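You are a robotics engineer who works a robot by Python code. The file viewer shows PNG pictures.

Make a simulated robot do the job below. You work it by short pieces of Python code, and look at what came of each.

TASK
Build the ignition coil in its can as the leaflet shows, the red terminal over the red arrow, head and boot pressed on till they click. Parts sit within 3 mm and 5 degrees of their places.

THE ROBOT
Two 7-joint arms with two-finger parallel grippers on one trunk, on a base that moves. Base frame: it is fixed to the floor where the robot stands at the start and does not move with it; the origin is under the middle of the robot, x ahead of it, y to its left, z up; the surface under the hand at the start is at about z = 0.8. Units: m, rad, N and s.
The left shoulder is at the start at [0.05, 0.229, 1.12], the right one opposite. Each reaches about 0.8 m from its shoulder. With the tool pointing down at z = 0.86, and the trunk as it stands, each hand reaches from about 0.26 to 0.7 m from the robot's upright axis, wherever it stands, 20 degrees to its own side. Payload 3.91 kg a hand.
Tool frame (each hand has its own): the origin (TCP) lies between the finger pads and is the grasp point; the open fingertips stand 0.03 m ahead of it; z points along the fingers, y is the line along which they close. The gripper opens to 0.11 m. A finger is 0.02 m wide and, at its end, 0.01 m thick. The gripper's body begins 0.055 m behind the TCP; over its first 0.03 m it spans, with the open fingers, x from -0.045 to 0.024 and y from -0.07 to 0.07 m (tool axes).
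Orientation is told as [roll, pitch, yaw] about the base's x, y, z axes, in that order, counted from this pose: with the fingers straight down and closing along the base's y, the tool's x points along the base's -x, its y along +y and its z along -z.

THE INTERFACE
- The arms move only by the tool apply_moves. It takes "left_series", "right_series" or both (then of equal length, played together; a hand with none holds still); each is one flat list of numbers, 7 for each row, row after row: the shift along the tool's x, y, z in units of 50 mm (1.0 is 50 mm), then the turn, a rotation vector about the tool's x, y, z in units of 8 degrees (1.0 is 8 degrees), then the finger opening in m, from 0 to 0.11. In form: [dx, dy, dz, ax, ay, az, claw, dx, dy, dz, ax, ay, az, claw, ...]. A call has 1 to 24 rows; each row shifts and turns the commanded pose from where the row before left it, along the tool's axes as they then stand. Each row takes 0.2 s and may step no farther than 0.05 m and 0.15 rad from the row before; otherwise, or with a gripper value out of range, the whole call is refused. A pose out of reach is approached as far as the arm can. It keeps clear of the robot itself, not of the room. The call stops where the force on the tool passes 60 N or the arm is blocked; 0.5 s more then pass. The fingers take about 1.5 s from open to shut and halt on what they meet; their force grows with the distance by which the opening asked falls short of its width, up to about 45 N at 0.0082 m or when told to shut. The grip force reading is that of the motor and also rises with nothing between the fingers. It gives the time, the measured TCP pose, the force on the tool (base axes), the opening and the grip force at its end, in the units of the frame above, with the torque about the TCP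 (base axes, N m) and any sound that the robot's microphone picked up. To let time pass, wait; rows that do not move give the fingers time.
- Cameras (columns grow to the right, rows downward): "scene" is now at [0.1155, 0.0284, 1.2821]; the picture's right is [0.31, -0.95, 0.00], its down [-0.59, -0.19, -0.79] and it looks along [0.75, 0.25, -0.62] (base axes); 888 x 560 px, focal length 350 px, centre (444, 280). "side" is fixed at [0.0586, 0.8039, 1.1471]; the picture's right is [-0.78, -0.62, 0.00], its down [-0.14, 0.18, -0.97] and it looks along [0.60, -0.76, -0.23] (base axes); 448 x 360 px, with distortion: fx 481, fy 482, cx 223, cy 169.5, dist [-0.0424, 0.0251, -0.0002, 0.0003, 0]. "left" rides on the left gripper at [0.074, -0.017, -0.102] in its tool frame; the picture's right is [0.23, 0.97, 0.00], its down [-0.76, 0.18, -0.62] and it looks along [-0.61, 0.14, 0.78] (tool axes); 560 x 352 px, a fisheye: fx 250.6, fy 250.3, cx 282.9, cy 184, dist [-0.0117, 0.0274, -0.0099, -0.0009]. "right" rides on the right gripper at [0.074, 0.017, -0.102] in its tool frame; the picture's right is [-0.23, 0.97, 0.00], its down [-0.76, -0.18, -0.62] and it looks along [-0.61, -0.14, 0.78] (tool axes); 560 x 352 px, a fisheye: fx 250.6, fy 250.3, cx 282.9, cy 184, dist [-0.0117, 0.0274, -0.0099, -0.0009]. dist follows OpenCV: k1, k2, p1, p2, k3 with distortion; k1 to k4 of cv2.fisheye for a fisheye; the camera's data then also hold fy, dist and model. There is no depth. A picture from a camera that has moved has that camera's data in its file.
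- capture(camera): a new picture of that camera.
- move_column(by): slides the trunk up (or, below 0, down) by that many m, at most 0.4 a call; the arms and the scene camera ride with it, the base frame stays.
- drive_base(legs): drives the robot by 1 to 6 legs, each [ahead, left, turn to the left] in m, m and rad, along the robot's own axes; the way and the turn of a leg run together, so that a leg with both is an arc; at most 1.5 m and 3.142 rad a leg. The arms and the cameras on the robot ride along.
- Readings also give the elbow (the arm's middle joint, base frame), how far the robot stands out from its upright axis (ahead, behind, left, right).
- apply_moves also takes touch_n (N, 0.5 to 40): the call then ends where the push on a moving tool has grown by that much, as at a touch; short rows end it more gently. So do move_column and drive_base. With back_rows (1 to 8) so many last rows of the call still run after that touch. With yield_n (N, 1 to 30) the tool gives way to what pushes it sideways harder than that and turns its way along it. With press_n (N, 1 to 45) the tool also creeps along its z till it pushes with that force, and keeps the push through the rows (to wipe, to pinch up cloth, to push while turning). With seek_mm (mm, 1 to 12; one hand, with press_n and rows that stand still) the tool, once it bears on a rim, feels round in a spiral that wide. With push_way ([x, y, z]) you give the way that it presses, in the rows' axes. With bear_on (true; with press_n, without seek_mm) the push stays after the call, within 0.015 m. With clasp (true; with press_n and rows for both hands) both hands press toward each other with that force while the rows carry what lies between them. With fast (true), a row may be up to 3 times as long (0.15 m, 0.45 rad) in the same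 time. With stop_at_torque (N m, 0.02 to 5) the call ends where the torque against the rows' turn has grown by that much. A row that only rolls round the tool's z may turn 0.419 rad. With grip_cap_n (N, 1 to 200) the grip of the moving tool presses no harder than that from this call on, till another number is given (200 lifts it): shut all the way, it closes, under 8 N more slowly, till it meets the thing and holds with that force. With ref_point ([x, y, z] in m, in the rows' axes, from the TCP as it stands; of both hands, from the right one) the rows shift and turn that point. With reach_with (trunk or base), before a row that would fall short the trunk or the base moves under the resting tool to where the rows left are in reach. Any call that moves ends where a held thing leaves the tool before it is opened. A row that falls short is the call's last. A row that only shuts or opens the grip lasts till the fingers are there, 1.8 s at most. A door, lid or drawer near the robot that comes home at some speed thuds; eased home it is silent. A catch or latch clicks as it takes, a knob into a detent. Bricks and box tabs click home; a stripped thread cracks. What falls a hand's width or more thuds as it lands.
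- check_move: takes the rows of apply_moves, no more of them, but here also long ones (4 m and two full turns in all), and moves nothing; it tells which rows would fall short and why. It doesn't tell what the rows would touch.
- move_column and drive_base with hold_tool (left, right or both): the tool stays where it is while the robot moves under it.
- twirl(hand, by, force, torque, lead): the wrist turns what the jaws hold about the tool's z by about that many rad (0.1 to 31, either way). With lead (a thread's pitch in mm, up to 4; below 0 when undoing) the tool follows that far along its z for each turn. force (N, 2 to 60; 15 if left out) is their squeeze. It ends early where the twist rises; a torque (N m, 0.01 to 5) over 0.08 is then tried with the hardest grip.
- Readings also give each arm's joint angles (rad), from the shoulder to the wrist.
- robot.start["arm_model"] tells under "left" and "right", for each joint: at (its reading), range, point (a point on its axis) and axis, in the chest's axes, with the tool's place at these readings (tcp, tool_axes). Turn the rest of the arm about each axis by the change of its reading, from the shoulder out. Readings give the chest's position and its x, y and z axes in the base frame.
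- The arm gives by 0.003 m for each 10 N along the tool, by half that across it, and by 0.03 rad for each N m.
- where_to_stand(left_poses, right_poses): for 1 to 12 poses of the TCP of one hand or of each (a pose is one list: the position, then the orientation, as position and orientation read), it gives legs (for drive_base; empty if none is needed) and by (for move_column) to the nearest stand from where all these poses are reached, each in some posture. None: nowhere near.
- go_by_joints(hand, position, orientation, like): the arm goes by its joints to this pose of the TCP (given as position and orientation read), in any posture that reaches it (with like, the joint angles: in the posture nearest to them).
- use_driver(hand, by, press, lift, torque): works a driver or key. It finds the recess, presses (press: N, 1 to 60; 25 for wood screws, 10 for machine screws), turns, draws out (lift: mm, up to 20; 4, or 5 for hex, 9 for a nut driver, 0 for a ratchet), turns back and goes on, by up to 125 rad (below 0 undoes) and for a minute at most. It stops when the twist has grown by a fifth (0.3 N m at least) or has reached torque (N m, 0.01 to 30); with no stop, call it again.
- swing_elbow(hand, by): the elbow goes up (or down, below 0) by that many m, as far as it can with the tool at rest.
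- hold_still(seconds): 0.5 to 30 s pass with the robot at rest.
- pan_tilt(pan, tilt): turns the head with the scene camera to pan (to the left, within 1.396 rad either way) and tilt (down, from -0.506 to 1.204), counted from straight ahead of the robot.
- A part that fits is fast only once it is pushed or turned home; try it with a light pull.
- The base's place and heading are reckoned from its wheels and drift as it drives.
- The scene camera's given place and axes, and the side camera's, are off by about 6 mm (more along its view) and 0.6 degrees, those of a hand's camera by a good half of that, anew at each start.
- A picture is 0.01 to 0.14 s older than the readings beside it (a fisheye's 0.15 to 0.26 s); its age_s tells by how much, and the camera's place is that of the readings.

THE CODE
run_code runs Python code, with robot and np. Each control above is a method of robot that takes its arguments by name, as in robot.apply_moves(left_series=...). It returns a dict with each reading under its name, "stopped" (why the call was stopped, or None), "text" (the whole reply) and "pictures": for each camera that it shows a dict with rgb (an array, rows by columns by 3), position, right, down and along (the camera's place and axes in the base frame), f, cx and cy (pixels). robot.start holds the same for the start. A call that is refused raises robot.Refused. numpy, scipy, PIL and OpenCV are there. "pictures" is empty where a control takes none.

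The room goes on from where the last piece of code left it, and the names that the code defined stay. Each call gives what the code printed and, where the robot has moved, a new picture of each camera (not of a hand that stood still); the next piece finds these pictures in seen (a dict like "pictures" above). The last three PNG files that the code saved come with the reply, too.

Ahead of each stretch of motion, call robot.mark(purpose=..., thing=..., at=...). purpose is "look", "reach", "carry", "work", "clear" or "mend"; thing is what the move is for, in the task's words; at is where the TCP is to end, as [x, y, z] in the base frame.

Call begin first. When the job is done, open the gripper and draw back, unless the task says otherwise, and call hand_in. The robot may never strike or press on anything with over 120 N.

Request:
begin()

```text
The code runs in /workdir/runs/start0.
time: 0.0
left_position: [0.4528, 0.343, 1.1312]
left_orientation: [0.0, -0.002, -0.001]
left_contact_force: [1.5, -0.2, -0.5]
left_wrist_torque: [0.0, 0.0, 0.01]
left_gripper_width: 0.1102
left_grip_force: 0.0
left_joint angles: [-0.489, 2.339, 0.616, 1.552, 2.231, -1.564, 0.398]
left_elbow: [0.1704, 0.4464, 1.3095]
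right_position: [0.441, -0.0127, 1.1563]
right_orientation: [0.0, 0.0, -0.002]
right_contact_force: [-0.7, -0.6, -0.8]
right_wrist_torque: [-0.03, -0.03, 0.0]
right_gripper_width: 0.1098
right_grip_force: 0.0
right_joint angles: [1.871, 0.182, -1.243, 1.353, -1.342, 1.997, -1.871]
right_elbow: [0.3426, -0.2659, 1.2151]
trunk travel left (down, up): [-0.34, 0.163]
robot x, y, heading: [0.0001, -0.0006, -0.005]
stands out: [0.497, 0.295, 0.517, 0.334]
chest position: [-0.0006, 0.0, 1.1191]
chest axes: [[1.0, 0.0, 0.0], [0.0, 1.0, 0.0], [0.0, 0.0, 1.0]]
head pan, tilt: [0.319, 0.667]
at 0 s; pictures: scene, right, left, side
```

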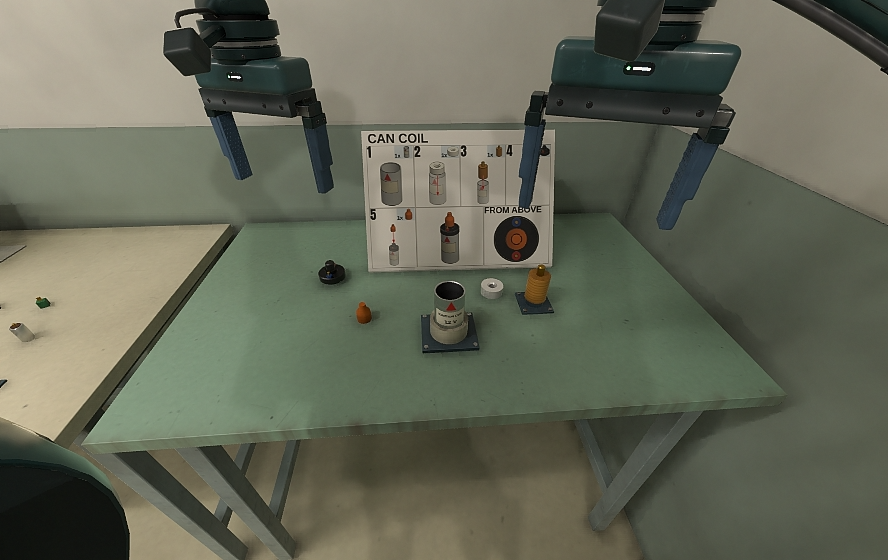

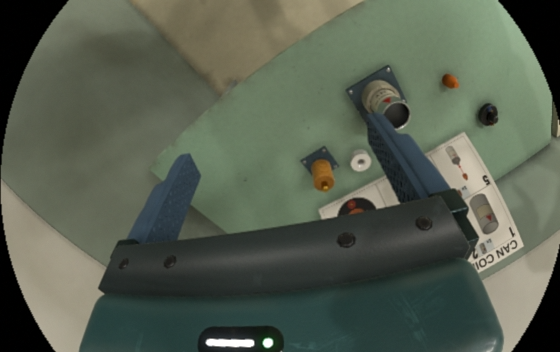

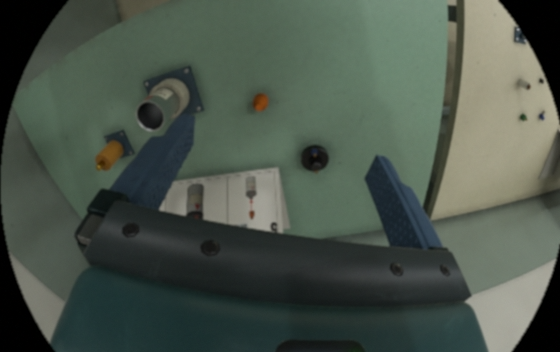

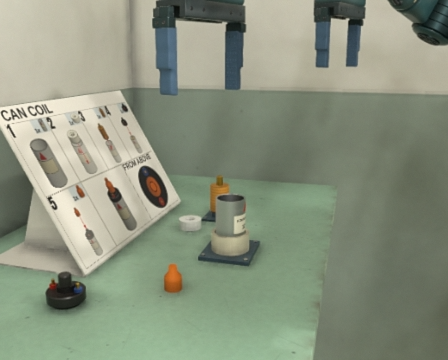

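```python
from PIL import Image
import cv2
P=robot.start['pictures']
for k,v in P.items():
    print(k,{a:(b if a!='rgb' else b.shape) for a,b in v.items()})
def crop(p,box,s,name):
    im=Image.fromarray(p['rgb'] if isinstance(p,dict) else p).crop(box)
    im=im.resize((int(im.width*s),int(im.height*s)),Image.LANCZOS); im.save(name)
crop(P['scene'],(350,120,570,280),6,'a.png')
crop(P['scene'],(300,240,580,370),5,'b.png')
crop(P['side'],(0,80,280,330),4.5,'c.png')
print(robot.start.keys()); print(robot.start['arm_model'])
```

```text
scene {'position': array([0.1155, 0.0284, 1.2821]), 'right': array([ 0.3135, -0.9496,  0.    ]), 'down': array([-0.5873, -0.1939, -0.7858]), 'along': array([ 0.7461,  0.2463, -0.6185]), 'f': 350.5, 'cx': 444.0, 'cy': 280.0, 'age_s': 0.098, 'rgb': (560, 888, 3)}
right {'position': array([0.3667, 0.0056, 1.258 ]), 'right': array([ 2.302e-01,  9.731e-01, -7.000e-04]), 'down': array([ 0.7614, -0.1797,  0.6229]), 'along': array([ 0.606 , -0.144 , -0.7823]), 'f': 250.6, 'cx': 282.9, 'cy': 184.0, 'fy': 250.3, 'dist': array([-0.0117,  0.0274, -0.0099, -0.0009]), 'model': 'fisheye', 'age_s': 0.232, 'rgb': (352, 560, 3)}
left {'position': array([0.3783, 0.3234, 1.2319]), 'right': array([-2.301e-01,  9.732e-01, -3.000e-04]), 'down': array([0.7602, 0.1799, 0.6243]), 'along': array([ 0.6076,  0.1435, -0.7812]), 'f': 250.6, 'cx': 282.9, 'cy': 184.0, 'fy': 250.3, 'dist': array([-0.0117,  0.0274, -0.0099, -0.0009]), 'model': 'fisheye', 'age_s': 0.172, 'rgb': (352, 560, 3)}
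side {'position': array([0.0586, 0.8039, 1.1471]), 'right': array([-0.7837, -0.6212,  0.    ]), 'down': array([-0.1449,  0.1828, -0.9724]), 'along': array([ 0.6041, -0.762 , -0.2333]), 'f': 481.0, 'cx': 223.0, 'cy': 169.5, 'fy': 482.0, 'dist': array([-0.0424,  0.0251, -0.0002,  0.0003,  0.    ]), 'model': 'radial', 'age_s': 0.109, 'rgb': (360, 448, 3)}
dict_keys(['stopped', 'text', 'time', 'left_position', 'left_orientation', 'left_contact_force', 'left_wrist_torque', 'left_gripper_width', 'left_grip_force', 'left_joint angles', 'left_elbow', 'right_position', 'right_orientation', 'right_contact_force', 'right_wrist_torque', 'right_gripper_width', 'right_grip_force', 'right_joint angles', 'right_elbow', 'trunk travel left (down, up)', 'robot x, y, heading', 'stands out', 'chest position', 'chest axes', 'head pan, tilt', 'pictures', 'arm_model'])
{'left': {'at': [-0.48852, 2.33839, 0.6154, 1.5523, 2.23071, -1.56434, 0.39846], 'range': [[-1.15192, 2.96706], [-0.40143, 2.56563], [-2.56563, 2.56563], [0.03491, 2.51327], [-2.86234, 2.86234], [-2.00713, 2.00713], [-3.00197, 3.00197]], 'point': [[0.05, 0.1646, 0.0], [0.05, 0.229, 0.0], [0.0803, 0.2959, 0.057], [0.1694, 0.444, 0.1898], [0.264, 0.4214, 0.2015], [0.4521, 0.3423, 0.2005], [0.4522, 0.3423, 0.1455]], 'axis': [[0.0, -1.0, 0.0], [0.883, 0.0, -0.4693], [-0.3259, -0.7195, -0.6132], [0.234, 0.5671, -0.7897], [-0.9219, 0.3875, 0.0051], [-0.3875, -0.9219, -0.0004], [-0.0013, 0.0001, 1.0]], 'slides': [False, False, False, False, False, False, False], 'tcp': [0.4523, 0.3423, 0.0105], 'tool_axes': [[-1.0, -0.0006, -0.0013], [-0.0006, 1.0, -0.0001], [0.0013, -0.0001, -1.0]]}, 'right': {'at': [1.87117, 0.18099, -1.24198, 1.3528, -1.34181, 1.99666, -1.87047], 'range': [[-1.15192, 2.96706], [-0.40143, 2.56563], [-2.56563, 2.56563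], [0.03491, 2.51327], [-2.86234, 2.86234], [-2.00713, 2.00713], [-3.00197, 3.00197]], 'point': [[0.05, -0.1646, 0.0], [0.05, -0.229, 0.0], [0.1374, -0.2457, 0.0271], [0.3426, -0.2662, 0.0974], [0.3865, -0.1902, 0.1412], [0.4413, -0.0127, 0.2255], [0.4413, -0.0127, 0.1705]], 'axis': [[0.0, -1.0, 0.0], [0.2959, 0.0, -0.9552], [0.9396, -0.1801, 0.291], [-0.3356, -0.3176, 0.8869], [0.2689, 0.87, 0.4133], [-0.9554, 0.2952, 0.0001], [0.0, 0.0001, -1.0]], 'slides': [False, False, False, False, False, False, False], 'tcp': [0.4413, -0.0127, 0.0355], 'tool_axes': [[-1.0, 0.0, 0.0], [0.0, 1.0, 0.0001], [0.0, 0.0001, -1.0]]}}
at 0 s; pictures: a.png, b.png, c.png
```

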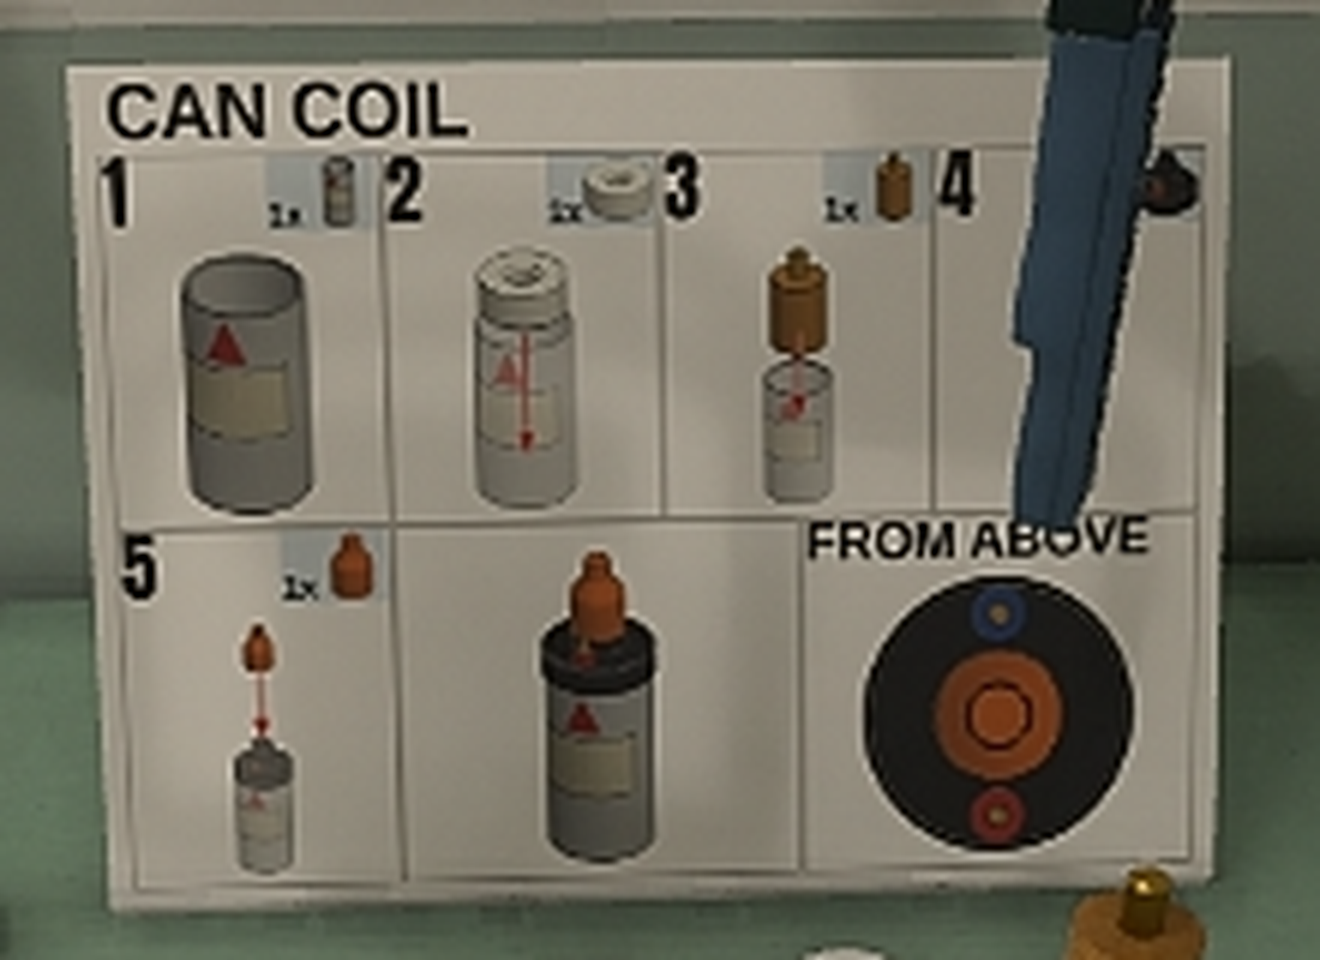

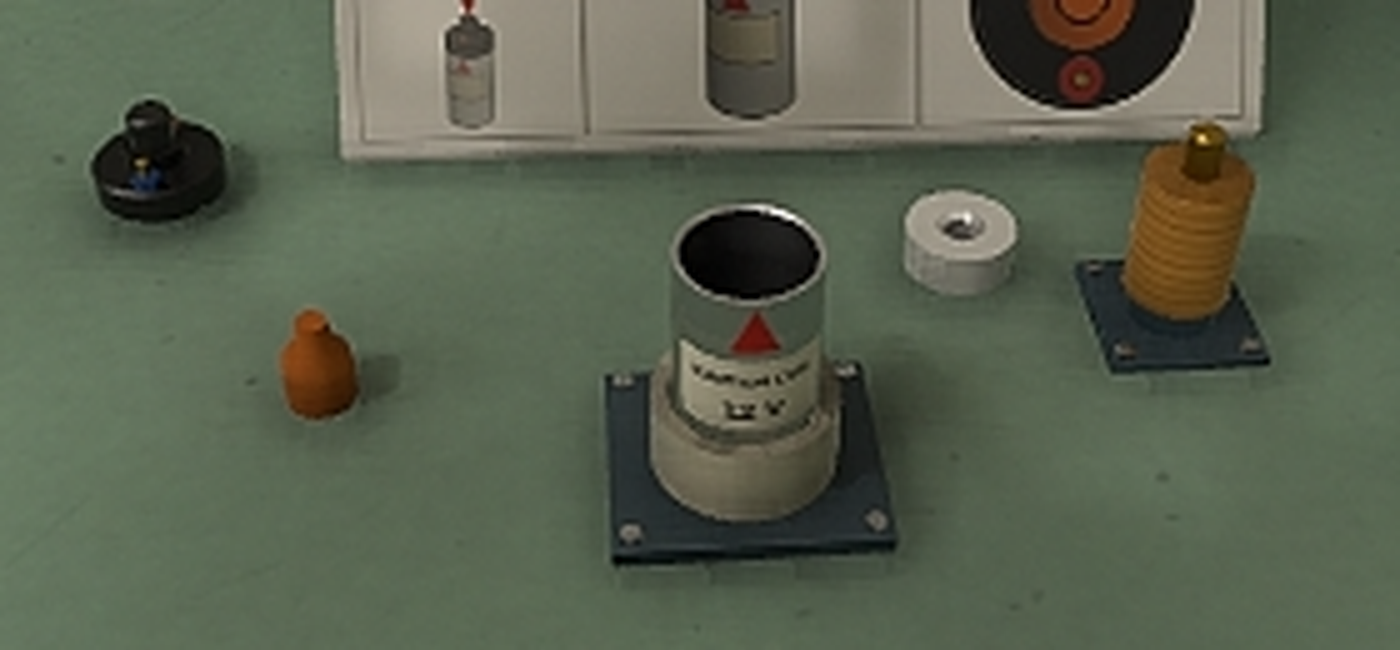

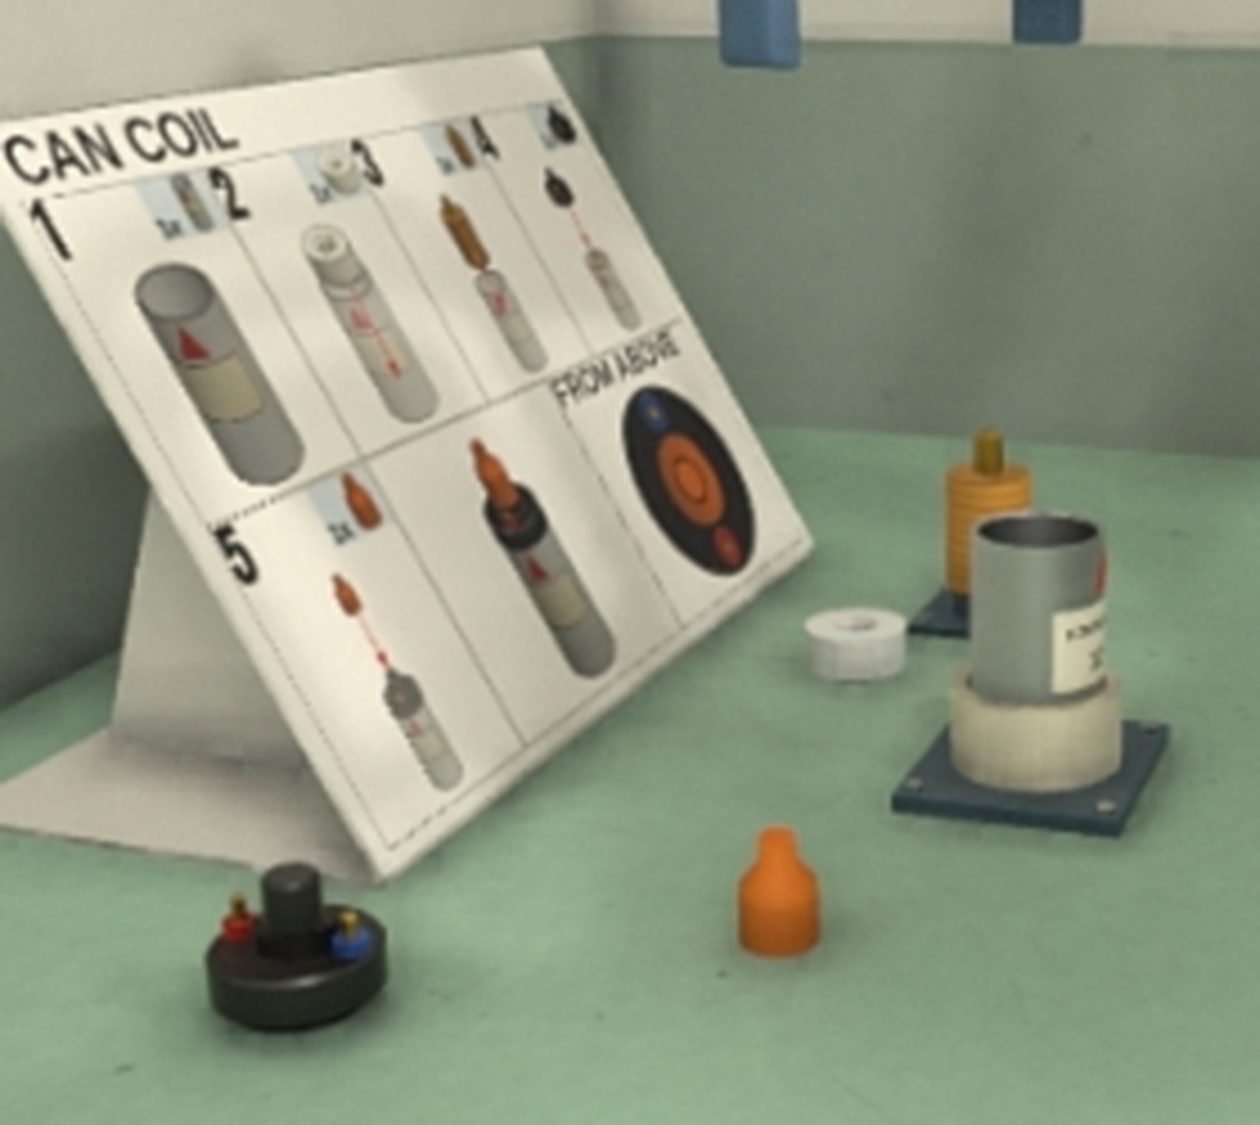

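```python
from scipy.spatial.transform import Rotation as Rot
from scipy.optimize import least_squares
def camR(p):
    M=np.array([p['right'],p['down'],p['along']],float)
    u,s,vt=np.linalg.svd(M); return u@vt
def Kof(p): return np.array([[p['f'],0,p['cx']],[0,p.get('fy',p['f']),p['cy']],[0,0,1.]])
def proj(p,X):
    X=np.atleast_2d(np.array(X,float)); c=(X-p['position'])@camR(p).T
    m=p.get('model')
    if m=='fisheye':
        r=np.hypot(c[:,0],c[:,1]); th=np.arctan2(r,c[:,2]); k=p['dist']
        td=th*(1+k[0]*th**2+k[1]*th**4+k[2]*th**6+k[3]*th**8)
        xy=c[:,:2]*(td/np.maximum(r,1e-12))[:,None]
    else:
        xy=c[:,:2]/c[:,2:]
        if m=='radial':
            k1,k2,p1,p2,k3=p['dist']; x,y=xy.T; r2=x*x+y*y; g=1+k1*r2+k2*r2**2+k3*r2**3
            xy=np.c_[x*g+2*p1*x*y+p2*(r2+2*x*x), y*g+p1*(r2+2*y*y)+2*p2*x*y]
    return np.c_[xy[:,0]*p['f']+p['cx'], xy[:,1]*p.get('fy',p['f'])+p['cy']]
def ray(p,uv):
    uv=np.array(uv,float).reshape(-1,1,2); m=p.get('model')
    if m=='fisheye': xy=cv2.fisheye.undistortPoints(uv,Kof(p),np.array(p['dist'],float))
    elif m=='radial': xy=cv2.undistortPoints(uv,Kof(p),np.array(p['dist'],float))
    else: xy=cv2.undistortPoints(uv,Kof(p),None)
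    d=np.c_[xy.reshape(-1,2),np.ones(len(xy))]@camR(p)
    return (d/np.linalg.norm(d,axis=1)[:,None]).squeeze()
def onz(p,uv,z):
    d=ray(p,uv); return p['position']+d*((z-p['position'][2])/d[...,2])[...,None]
def tri(obs):
    A=np.zeros((3,3)); b=np.zeros(3)
    for p,uv in obs:
        d=ray(p,uv); M=np.eye(3)-np.outer(d,d); A+=M; b+=M@p['position']
    X=np.linalg.solve(A,b); return X,[np.round(proj(p,X)[0]-uv,1) for p,uv in obs]
np.set_printoptions(precision=4,suppress=True,linewidth=160)
crop(P['left'],(80,50,350,190),5,'a.png')
crop(P['right'],(280,55,520,205),5.5,'b.png')
S=lambda x,y:(300+x/5,240+y/5)
D=lambda x,y:(x/4.5,80+y/4.5)
for n,a,b in [('can top',S(749,253),D(1038,529)),('ring top',S(961,225),D(857,624)),('wind tip',S(1207,130),D(989,433)),('boot tip',S(310,318),D(777,833)),('head tip',S(148,113),D(291,875)),('plate fl',S(613,553),D(1120,818)),('plate fr',S(897,538),D(1170,725))]:
    print(n,tri([(P['scene'],a),(P['side'],b)]))
```

```text
can top (array([0.5502, 0.1616, 0.9022]), [array([ 0. , -0.3]), array([0.2, 0.2])])
ring top (array([0.6919, 0.1119, 0.8184]), [array([ 0. , -0.4]), array([0.2, 0.3])])
wind tip (array([0.6869, 0.022 , 0.8911]), [array([ 0. , -0.3]), array([0.1, 0.2])])
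boot tip (array([0.5323, 0.3282, 0.84  ]), [array([-0. ,  0.1]), array([-0.1, -0.1])])
head tip (array([0.6221, 0.4545, 0.8453]), [array([0. , 0.2]), array([-0.2, -0.3])])
plate fl (array([0.4883, 0.1907, 0.808 ]), [array([ 0.1, -0.6]), array([0.4, 0.5])])
plate fr (array([0.5281, 0.0986, 0.8058]), [array([ 0. , -0.7]), array([0.5, 0.5])])
at 0 s; pictures: a.png, b.png
```

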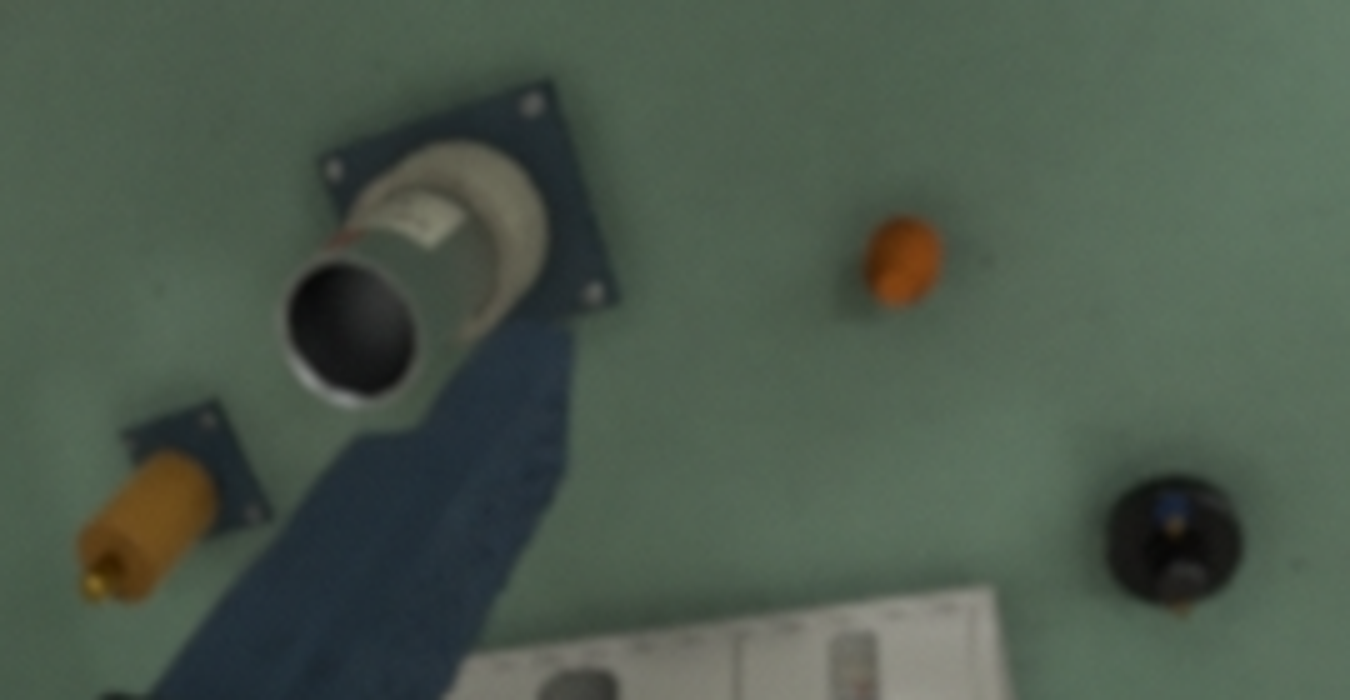

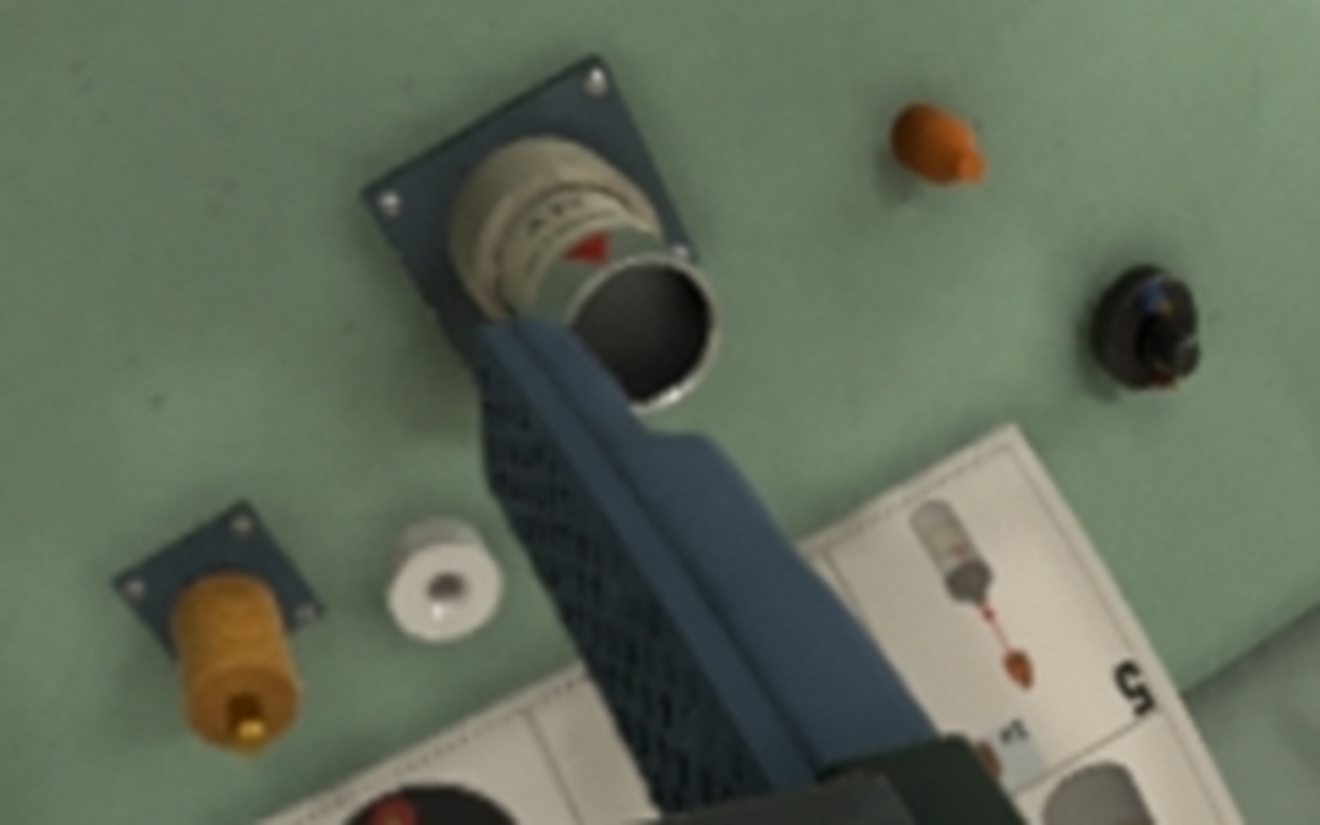

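```python
def avg(cam,n=6):
    ps=[robot.capture(camera=cam)['pictures'][cam] for i in range(n)]
    p=dict(ps[-1]); p['rgb']=np.clip(np.mean([q['rgb'].astype(float) for q in ps],0)+.5,0,255).astype(np.uint8); return p
A0={c:avg(c) for c in ['scene','side','left','right']}
crop(A0['scene'],(410,255,570,360),9,'a.png')
crop(A0['side'],(150,165,280,300),9,'b.png')
crop(A0['side'],(140,0,380,110),6,'c.png')
r=robot.capture(camera='scene'); print(r['text'])
```

```text
taken
at 0 s; pictures: a.png, b.png, c.png
```

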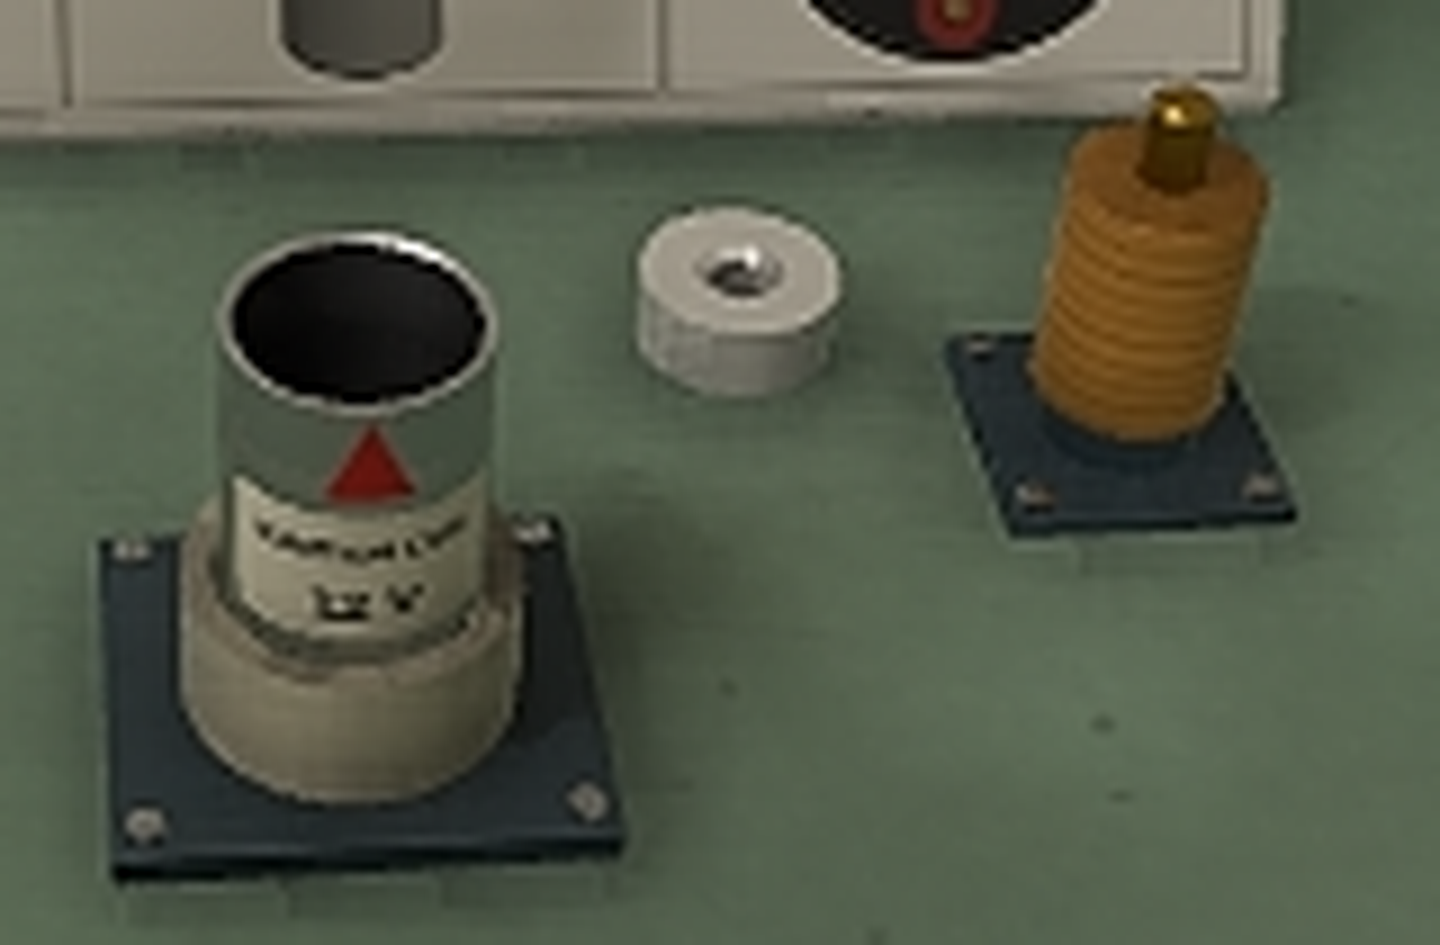

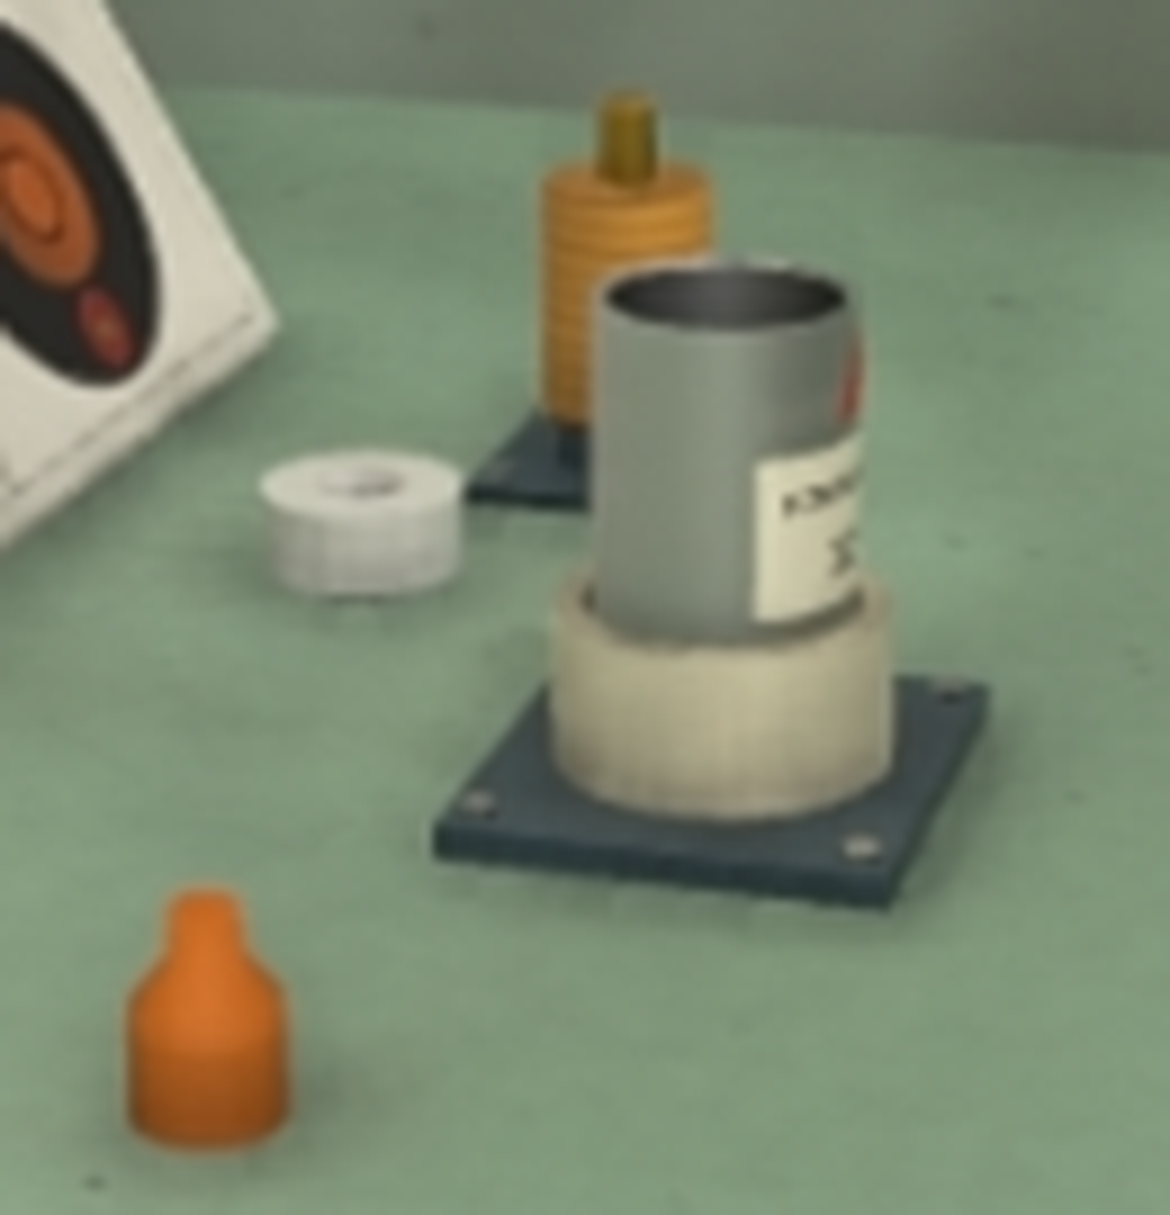

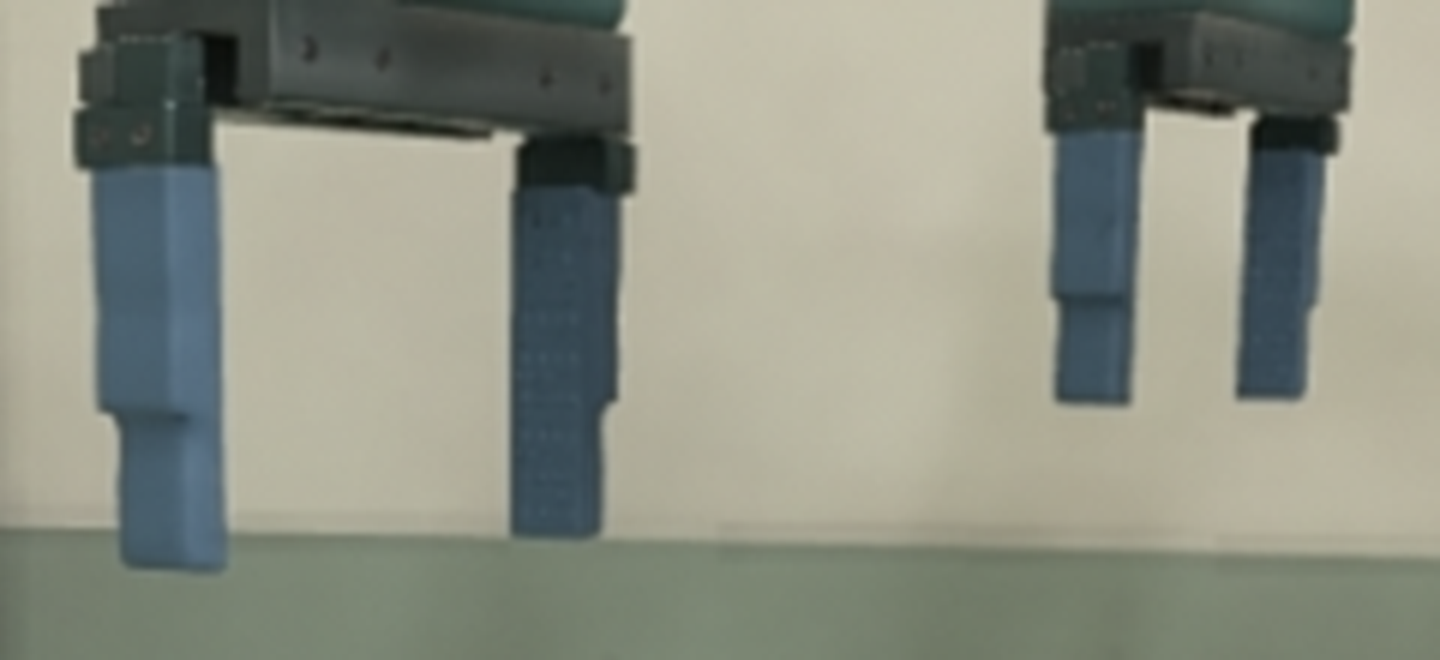

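```python
from PIL import ImageDraw
R0=np.diag([-1.,1,-1])
def Rtool(rpy): return Rot.from_euler('xyz',rpy).as_matrix()@R0
def pose(r,h): return np.array(r[h+'_position'],float),Rtool(r[h+'_orientation'])
def fingers(r,h):
    t,R=pose(r,h); w=r[h+'_gripper_width']/2; L=[]
    for s in (1,-1):
        q=np.array([[-.01,s*w,.03],[.01,s*w,.03],[.01,s*(w+.01),.03],[-.01,s*(w+.01),.03],[-.01,s*w,.03]])
        L.append(t+q@R.T)
        for c in q[:4]: L.append(t+np.array([c,c-[0,0,.012],c-[0,0,.025]])@R.T)
    return L
def over(p,box,s,lines,name=None,gain=1.0):
    a=np.clip(255*(p['rgb']/255.)**(1/gain),0,255).astype(np.uint8)
    im=Image.fromarray(a).crop(box); im=im.resize((int(im.width*s),int(im.height*s)),Image.BICUBIC)
    d=ImageDraw.Draw(im)
    for l in lines:
        uv=(proj(p,l)-box[:2])*s
        if len(uv)==1: x,y=uv[0]; d.line([x-5,y,x+5,y],fill=(255,255,0)); d.line([x,y-5,x,y+5],fill=(255,255,0))
        else: d.line([tuple(x) for x in uv],fill=(255,255,0))
    if name: im.save(name)
    return im
def hcat(ims,name):
    W=sum(i.width for i in ims); H=max(i.height for i in ims); o=Image.new('RGB',(W,H)); x=0
    for i in ims: o.paste(i,(x,0)); x+=i.width
    o.save(name)
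r0=robot.start
F=fingers(r0,'left')+fingers(r0,'right')
hcat([over(A0['right'],(150,135,220,215),10,fingers(r0,'right')),over(A0['right'],(350,95,420,175),10,fingers(r0,'right'))],'a.png')
hcat([over(A0['left'],(145,95,215,175),10,fingers(r0,'left'),gain=1.5),over(A0['left'],(350,135,420,215),10,fingers(r0,'left'),gain=1.5)],'b.png')
hcat([over(A0['scene'],(215,140,345,240),4,F),over(A0['scene'],(505,140,705,240),4,F),over(A0['side'],(150,0,370,100),3,F)],'c.png')
```

```text
at 0 s; pictures: a.png, b.png, c.png
```

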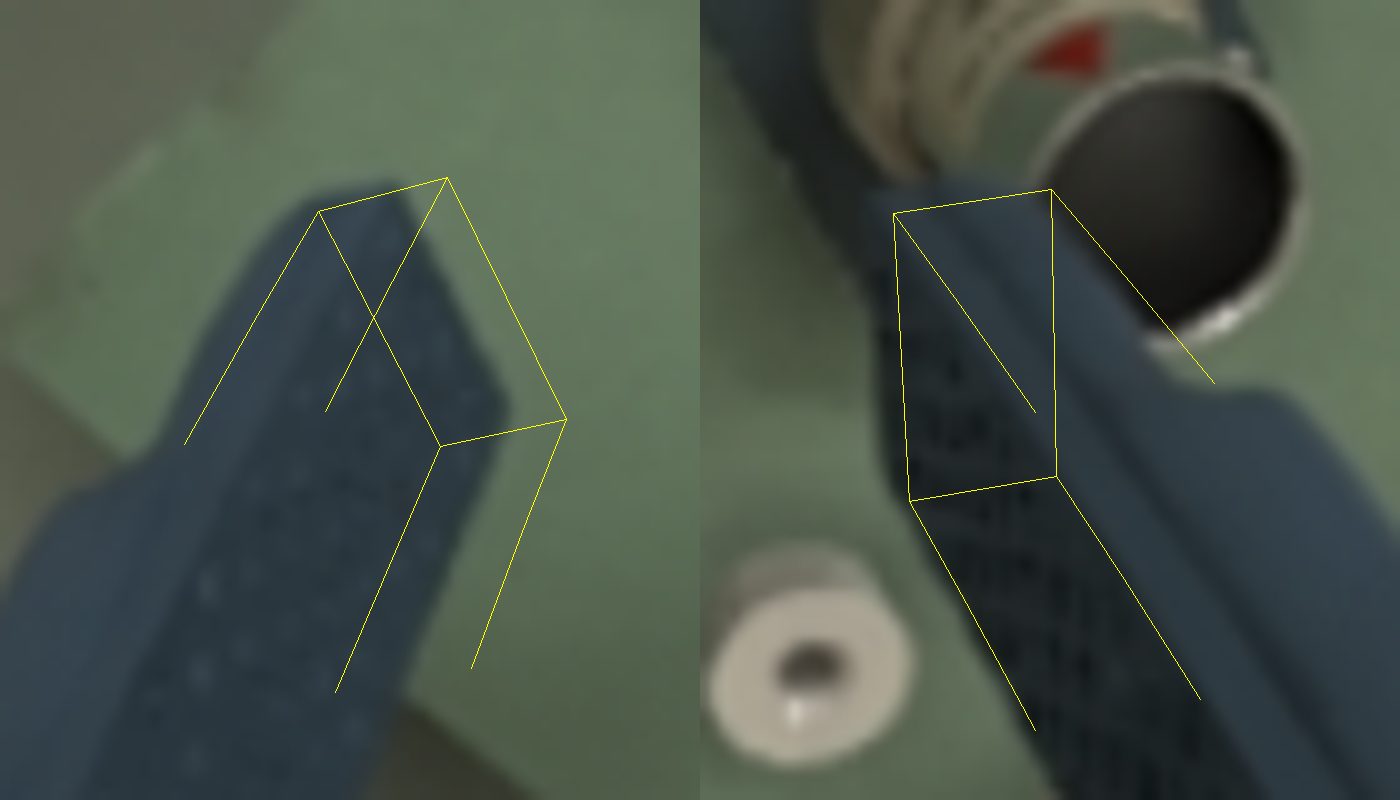

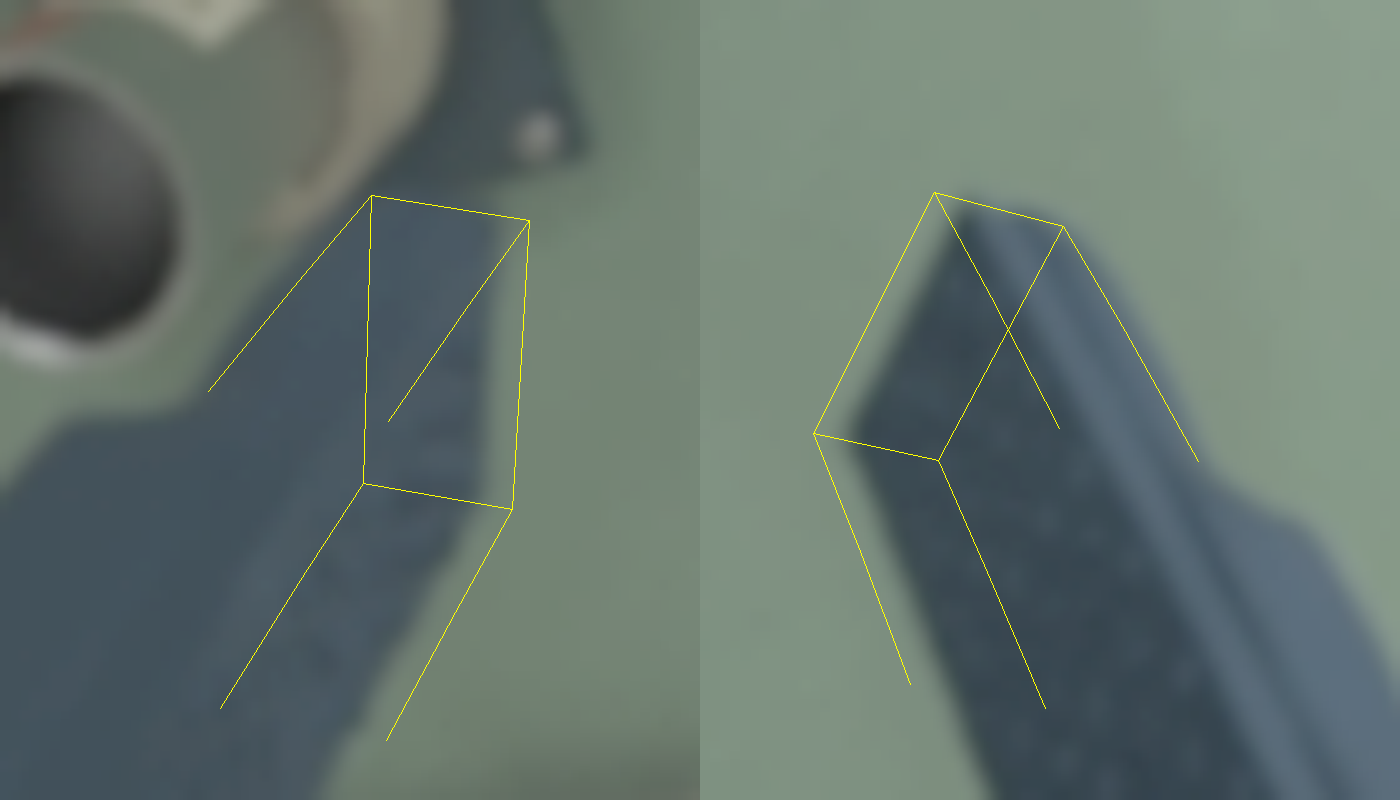

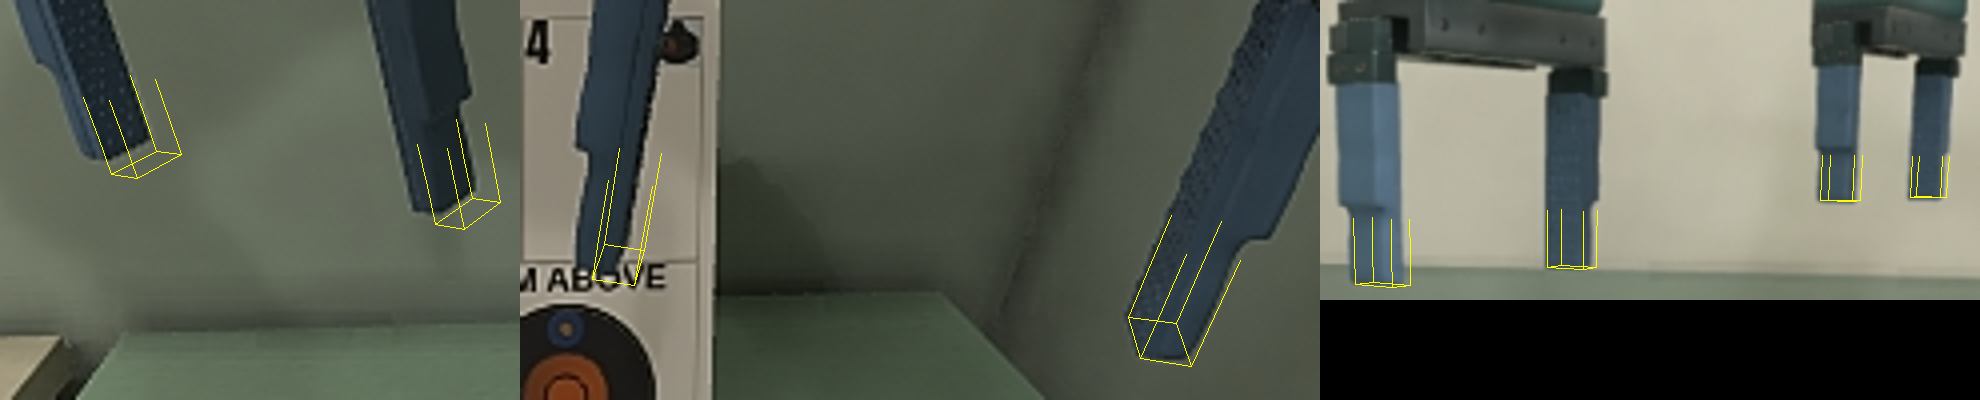

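```python
OFF={c:np.zeros(6) for c in ['scene','side','left','right']}
for c in A0: A0[c]['cam']=c
def fix(p,o=None):
    o=OFF[p['cam']] if o is None else o
    M=camR(p); q=dict(p); q['position']=p['position']+o[:3]@M
    M2=Rot.from_rotvec(o[3:]).as_matrix()@M
    q['right'],q['down'],q['along']=M2; return q
OBS=[]   # (pic, name, uv, sigma)
FOBS=[]  # (pic, t, R, halfwidth, (sx,sy,outer), uv, sigma)
S2=lambda x,y:(410+x/9,255+y/9); D2=lambda x,y:(150+x/9,165+y/9)
Lf=lambda x,y:(80+x/5,50+y/5); Rf=lambda x,y:(280+x/5.5,55+y/5.5); S1=lambda x,y:(350+x/6,120+y/6)
def add(p,d,s=0.4):
    for k,v in d.items(): OBS.append((p,k,np.array(v,float),s))
add(A0['scene'],dict(can=S2(358,321),ring=S2(739,270),wind=S2(1184,106),boot=S(310,320),head=S(148,113),sFL=S2(145,824),sFR=S2(588,800),sBL=S2(130,549),sBR=S2(533,531),wFL=S2(1034,493),wFR=S2(1262,484),wBL=S2(979,343),lfL=S(341,157),lfR=S2(1281,100)))
add(A0['side'],dict(can=D2(727,294),ring=D2(362,484),wind=D2(628,98),boot=D2(205,900),head=D(291,876),sFL=D2(860,846),sFR=D2(947,686),sBL=D2(478,801),wBL=D2(500,470),lfL=D(380,878),lfR=D2(278,322)))
OBS.pop(-3)
add(A0['left'],dict(can=Lf(351,330),wind=Lf(97,585),boot=Lf(896,287),head=Lf(1183,580),sFL=Lf(532,104),sFR=Lf(334,169),sBL=Lf(594,292),wFL=Lf(208,418),wBL=Lf(254,515),lfL=Lf(993,587)),.5)
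add(A0['right'],dict(can=Rf(641,332),ring=Rf(445,592),wind=Rf(249,735),boot=Rf(968,168),head=Rf(1182,355),sFL=Rf(596,78),sFR=Rf(389,202),sBL=Rf(681,250),wFL=Rf(241,523),wFR=Rf(134,587),wBL=Rf(305,610),lfL=Rf(1015,424)),.5)
def addf(p,r,h,d,s=0.7):
    t,R=pose(r,h)
    for k,v in d.items(): FOBS.append((p,t,R,r[h+'_gripper_width']/2,k,np.array(v,float),s))
addf(A0['right'],r0,'right',{(1,-1,0):(189.8,152.8),(-1,-1,0):(201.4,175.5),(1,1,0):(367.2,114.2),(-1,1,0):(367.8,142)})
addf(A0['left'],r0,'left',{(-1,-1,0):(192.8,145.5),(1,1,0):(376.5,154.5),(-1,1,0):(364.5,178.2)})
# fingertip centres in fixed cameras
addf(A0['side'],r0,'left',{(0,1,.5):(140+174/6,570/6),(0,-1,.5):(140+556/6,537/6)})
addf(A0['side'],r0,'right',{(0,1,.5):(140+1093/6,404/6),(0,-1,.5):(140+1271/6,399/6)})
addf(A0['scene'],r0,'left',{(1,1,0):(215+108/4,140+161/4),(-1,1,0):(215+152/4,140+141/4),(1,-1,0):(215+412/4,140+210/4)},1)
addf(A0['scene'],r0,'right',{(1,-1,0):(505+(1137-520)/4,140+354/4),(-1,-1,0):(505+(1126-520)/4,140+315/4),(1,1,0):(505+(614-520)/4,140+279/4)},1)
LM={}
def solve(verbose=True):
    names=sorted({o[1] for o in OBS}); cams=list(OFF)
    X0=[LM[n] if n in LM else tri([(fix(o[0]),o[2]) for o in OBS if o[1]==n])[0] for n in names]
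    def res(x):
        of={c:x[6*i:6*i+6] for i,c in enumerate(cams)}; g=x[24:27]; X=dict(zip(names,x[27:].reshape(-1,3))); out=[]; cache={}
        def fx(p):
            if id(p) not in cache: cache[id(p)]=fix(p,of[p['cam']])
            return cache[id(p)]
        for p,n,uv,s in OBS: out+=list((proj(fx(p),X[n])[0]-uv)/s)
        for p,t,R,w,k,uv,s in FOBS:
            q=t+R@[k[0]*(.01+g[0]),k[1]*(w+g[1]+.01*k[2]),.03+g[2]]; out+=list((proj(fx(p),q)[0]-uv)/s)
        for c in cams:
            k=1 if c in('scene','side') else .55
            out+=list(of[c]/(k*np.array([.004,.004,.007,.007,.007,.007])))
        out+=list(g/.0007); return np.array(out)
    sol=least_squares(res,np.r_[np.concatenate([OFF[c] for c in cams]),0,0,0,np.ravel(X0)],loss='soft_l1',f_scale=2,x_scale=.001)
    for i,c in enumerate(cams): OFF[c]=sol.x[6*i:6*i+6]
    sd=np.sqrt(np.diag(np.linalg.inv(sol.jac.T@sol.jac)))[27:].reshape(-1,3)
    LM.update(zip(names,sol.x[27:].reshape(-1,3)))
    if verbose:
        print(OFF,sol.x[24:27],'rms',np.sqrt(np.mean(sol.fun**2)))
        for n,s in zip(names,sd): print(n,LM[n],np.round(s*1000,1))
        e=sol.fun[:2*(len(OBS)+len(FOBS))].reshape(-1,2)
        for o,ee in zip([(o[0]['cam'],o[1]) for o in OBS]+[(o[0]['cam'],o[4]) for o in FOBS],e):
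            if np.abs(ee).max()>1.8: print('  big',o,ee)
solve()
```

```text
code5:48: RuntimeWarning: invalid value encountered in sqrt
  sd=np.sqrt(np.diag(np.linalg.inv(sol.jac.T@sol.jac)))[27:].reshape(-1,3)
{'scene': array([ 0.0041,  0.001 ,  0.0059,  0.0006, -0.0041,  0.0063]), 'side': array([-0.0004, -0.0017,  0.0027,  0.0017, -0.0045,  0.0053]), 'left': array([ 0.0001,  0.    ,  0.0026, -0.0018,  0.0012, -0.0027]), 'right': array([ 0.0027,  0.0004,  0.0003,  0.0045,  0.0008, -0.0051])} [-0.0004  0.001  -0.0001] rms 0.4824215739528803
boot [0.5349 0.3198 0.8369] [1.1 0.8 1.5]
can [0.5509 0.155  0.9011] [1.  0.6 1.3]
head [0.6252 0.4471 0.8408] [1.5 1.1 1.8]
lfL [0.6698 0.3837 0.8026] [1.7 1.1 2. ]
lfR [ 0.8263 -0.0093  0.8014] [3.  1.6 2.6]
ring [0.693  0.1055 0.8171] [1.8 0.9 2. ]
sBL [0.5683 0.2098 0.8087] [1.2 0.8 1.7]
sBR [0.0359 0.0074 1.3602] [nan nan nan]
sFL [0.499  0.18   0.8083] [1.1 0.7 1.5]
sFR [0.5334 0.1006 0.807 ] [1.2 0.7 1.7]
wBL [0.699  0.0493 0.8056] [2.3 1.  2.6]
wFL [0.6528 0.0299 0.8047] [2.1 1.  2.5]
wFR [ 0.6733 -0.017   0.8036] [4.1 1.1 4.4]
wind [0.6856 0.0166 0.8904] [1.7 0.9 1.8]
at 0 s; pictures: none, as the robot has not moved
```

```python
OBS[:]=[o for o in OBS if o[1]!='sBR']; LM.pop('sBR')
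add(A0['scene'],dict(arrow=S2(370,472)));add(A0['right'],dict(arrow=(350+(1078-700)/10,95+55/10)))
add(A0['side'],dict(red=D(238,900),blue=D(348,915)));add(A0['scene'],dict(blue=S(142,162)));add(A0['left'],dict(blue=Lf(1175,525),red=Lf(1183,612)),.7)
solve(False); print({k:LM[k] for k in['arrow','red','blue','can']})
d=LM['arrow']-LM['can']; print('arrow',np.degrees(np.arctan2(d[1],d[0])),np.hypot(*d[:2]))
d=LM['red']-LM['blue']; print('red',np.degrees(np.arctan2(d[1],d[0])),np.hypot(*d[:2]))
def circ(c,r,z=None,n=40):
    a=np.linspace(0,2*np.pi,n+1); return np.c_[c[0]+r*np.cos(a),c[1]+r*np.sin(a),np.full(n+1,c[2] if z is None else z)]
Z0=0.799
def model():
    L=[circ(LM['can'],.025),circ(LM['can'],.0225),circ(LM['can'],.033,.807),circ(LM['can'],.033,.837)]
    L+=[circ(LM['ring'],.021),circ(LM['ring'],.021,Z0),circ(LM['ring'],.008)]
    L+=[circ(LM['wind'],.0065),circ(LM['wind'],.02,.872),circ(LM['wind'],.02,.817)]
    L+=[circ(LM['boot'],.006),circ(LM['boot'],.0135,Z0),circ(LM['boot'],.0135,Z0+.02)]
    L+=[circ(LM['head'],.009),circ(LM['head'],.027,Z0+.008),circ(LM['head'],.027,Z0+.02)]
    return L
over(fix(A0['scene']),(310,250,570,360),6,model(),'a.png')
over(fix(A0['side']),(35,165,275,320),6,model(),'b.png')
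over(fix(A0['right']),(290,55,510,205),6,model(),'c.png')
```

```text
{'arrow': array([0.5295, 0.1459, 0.8847]), 'red': array([0.6457, 0.4545, 0.829 ]), 'blue': array([0.6069, 0.4398, 0.8304]), 'can': array([0.551 , 0.155 , 0.9011])}
arrow -157.0350532626116 0.02333405392730239
red 20.617269024733886 0.04153660305825147
at 0 s; pictures: a.png, b.png, c.png
```

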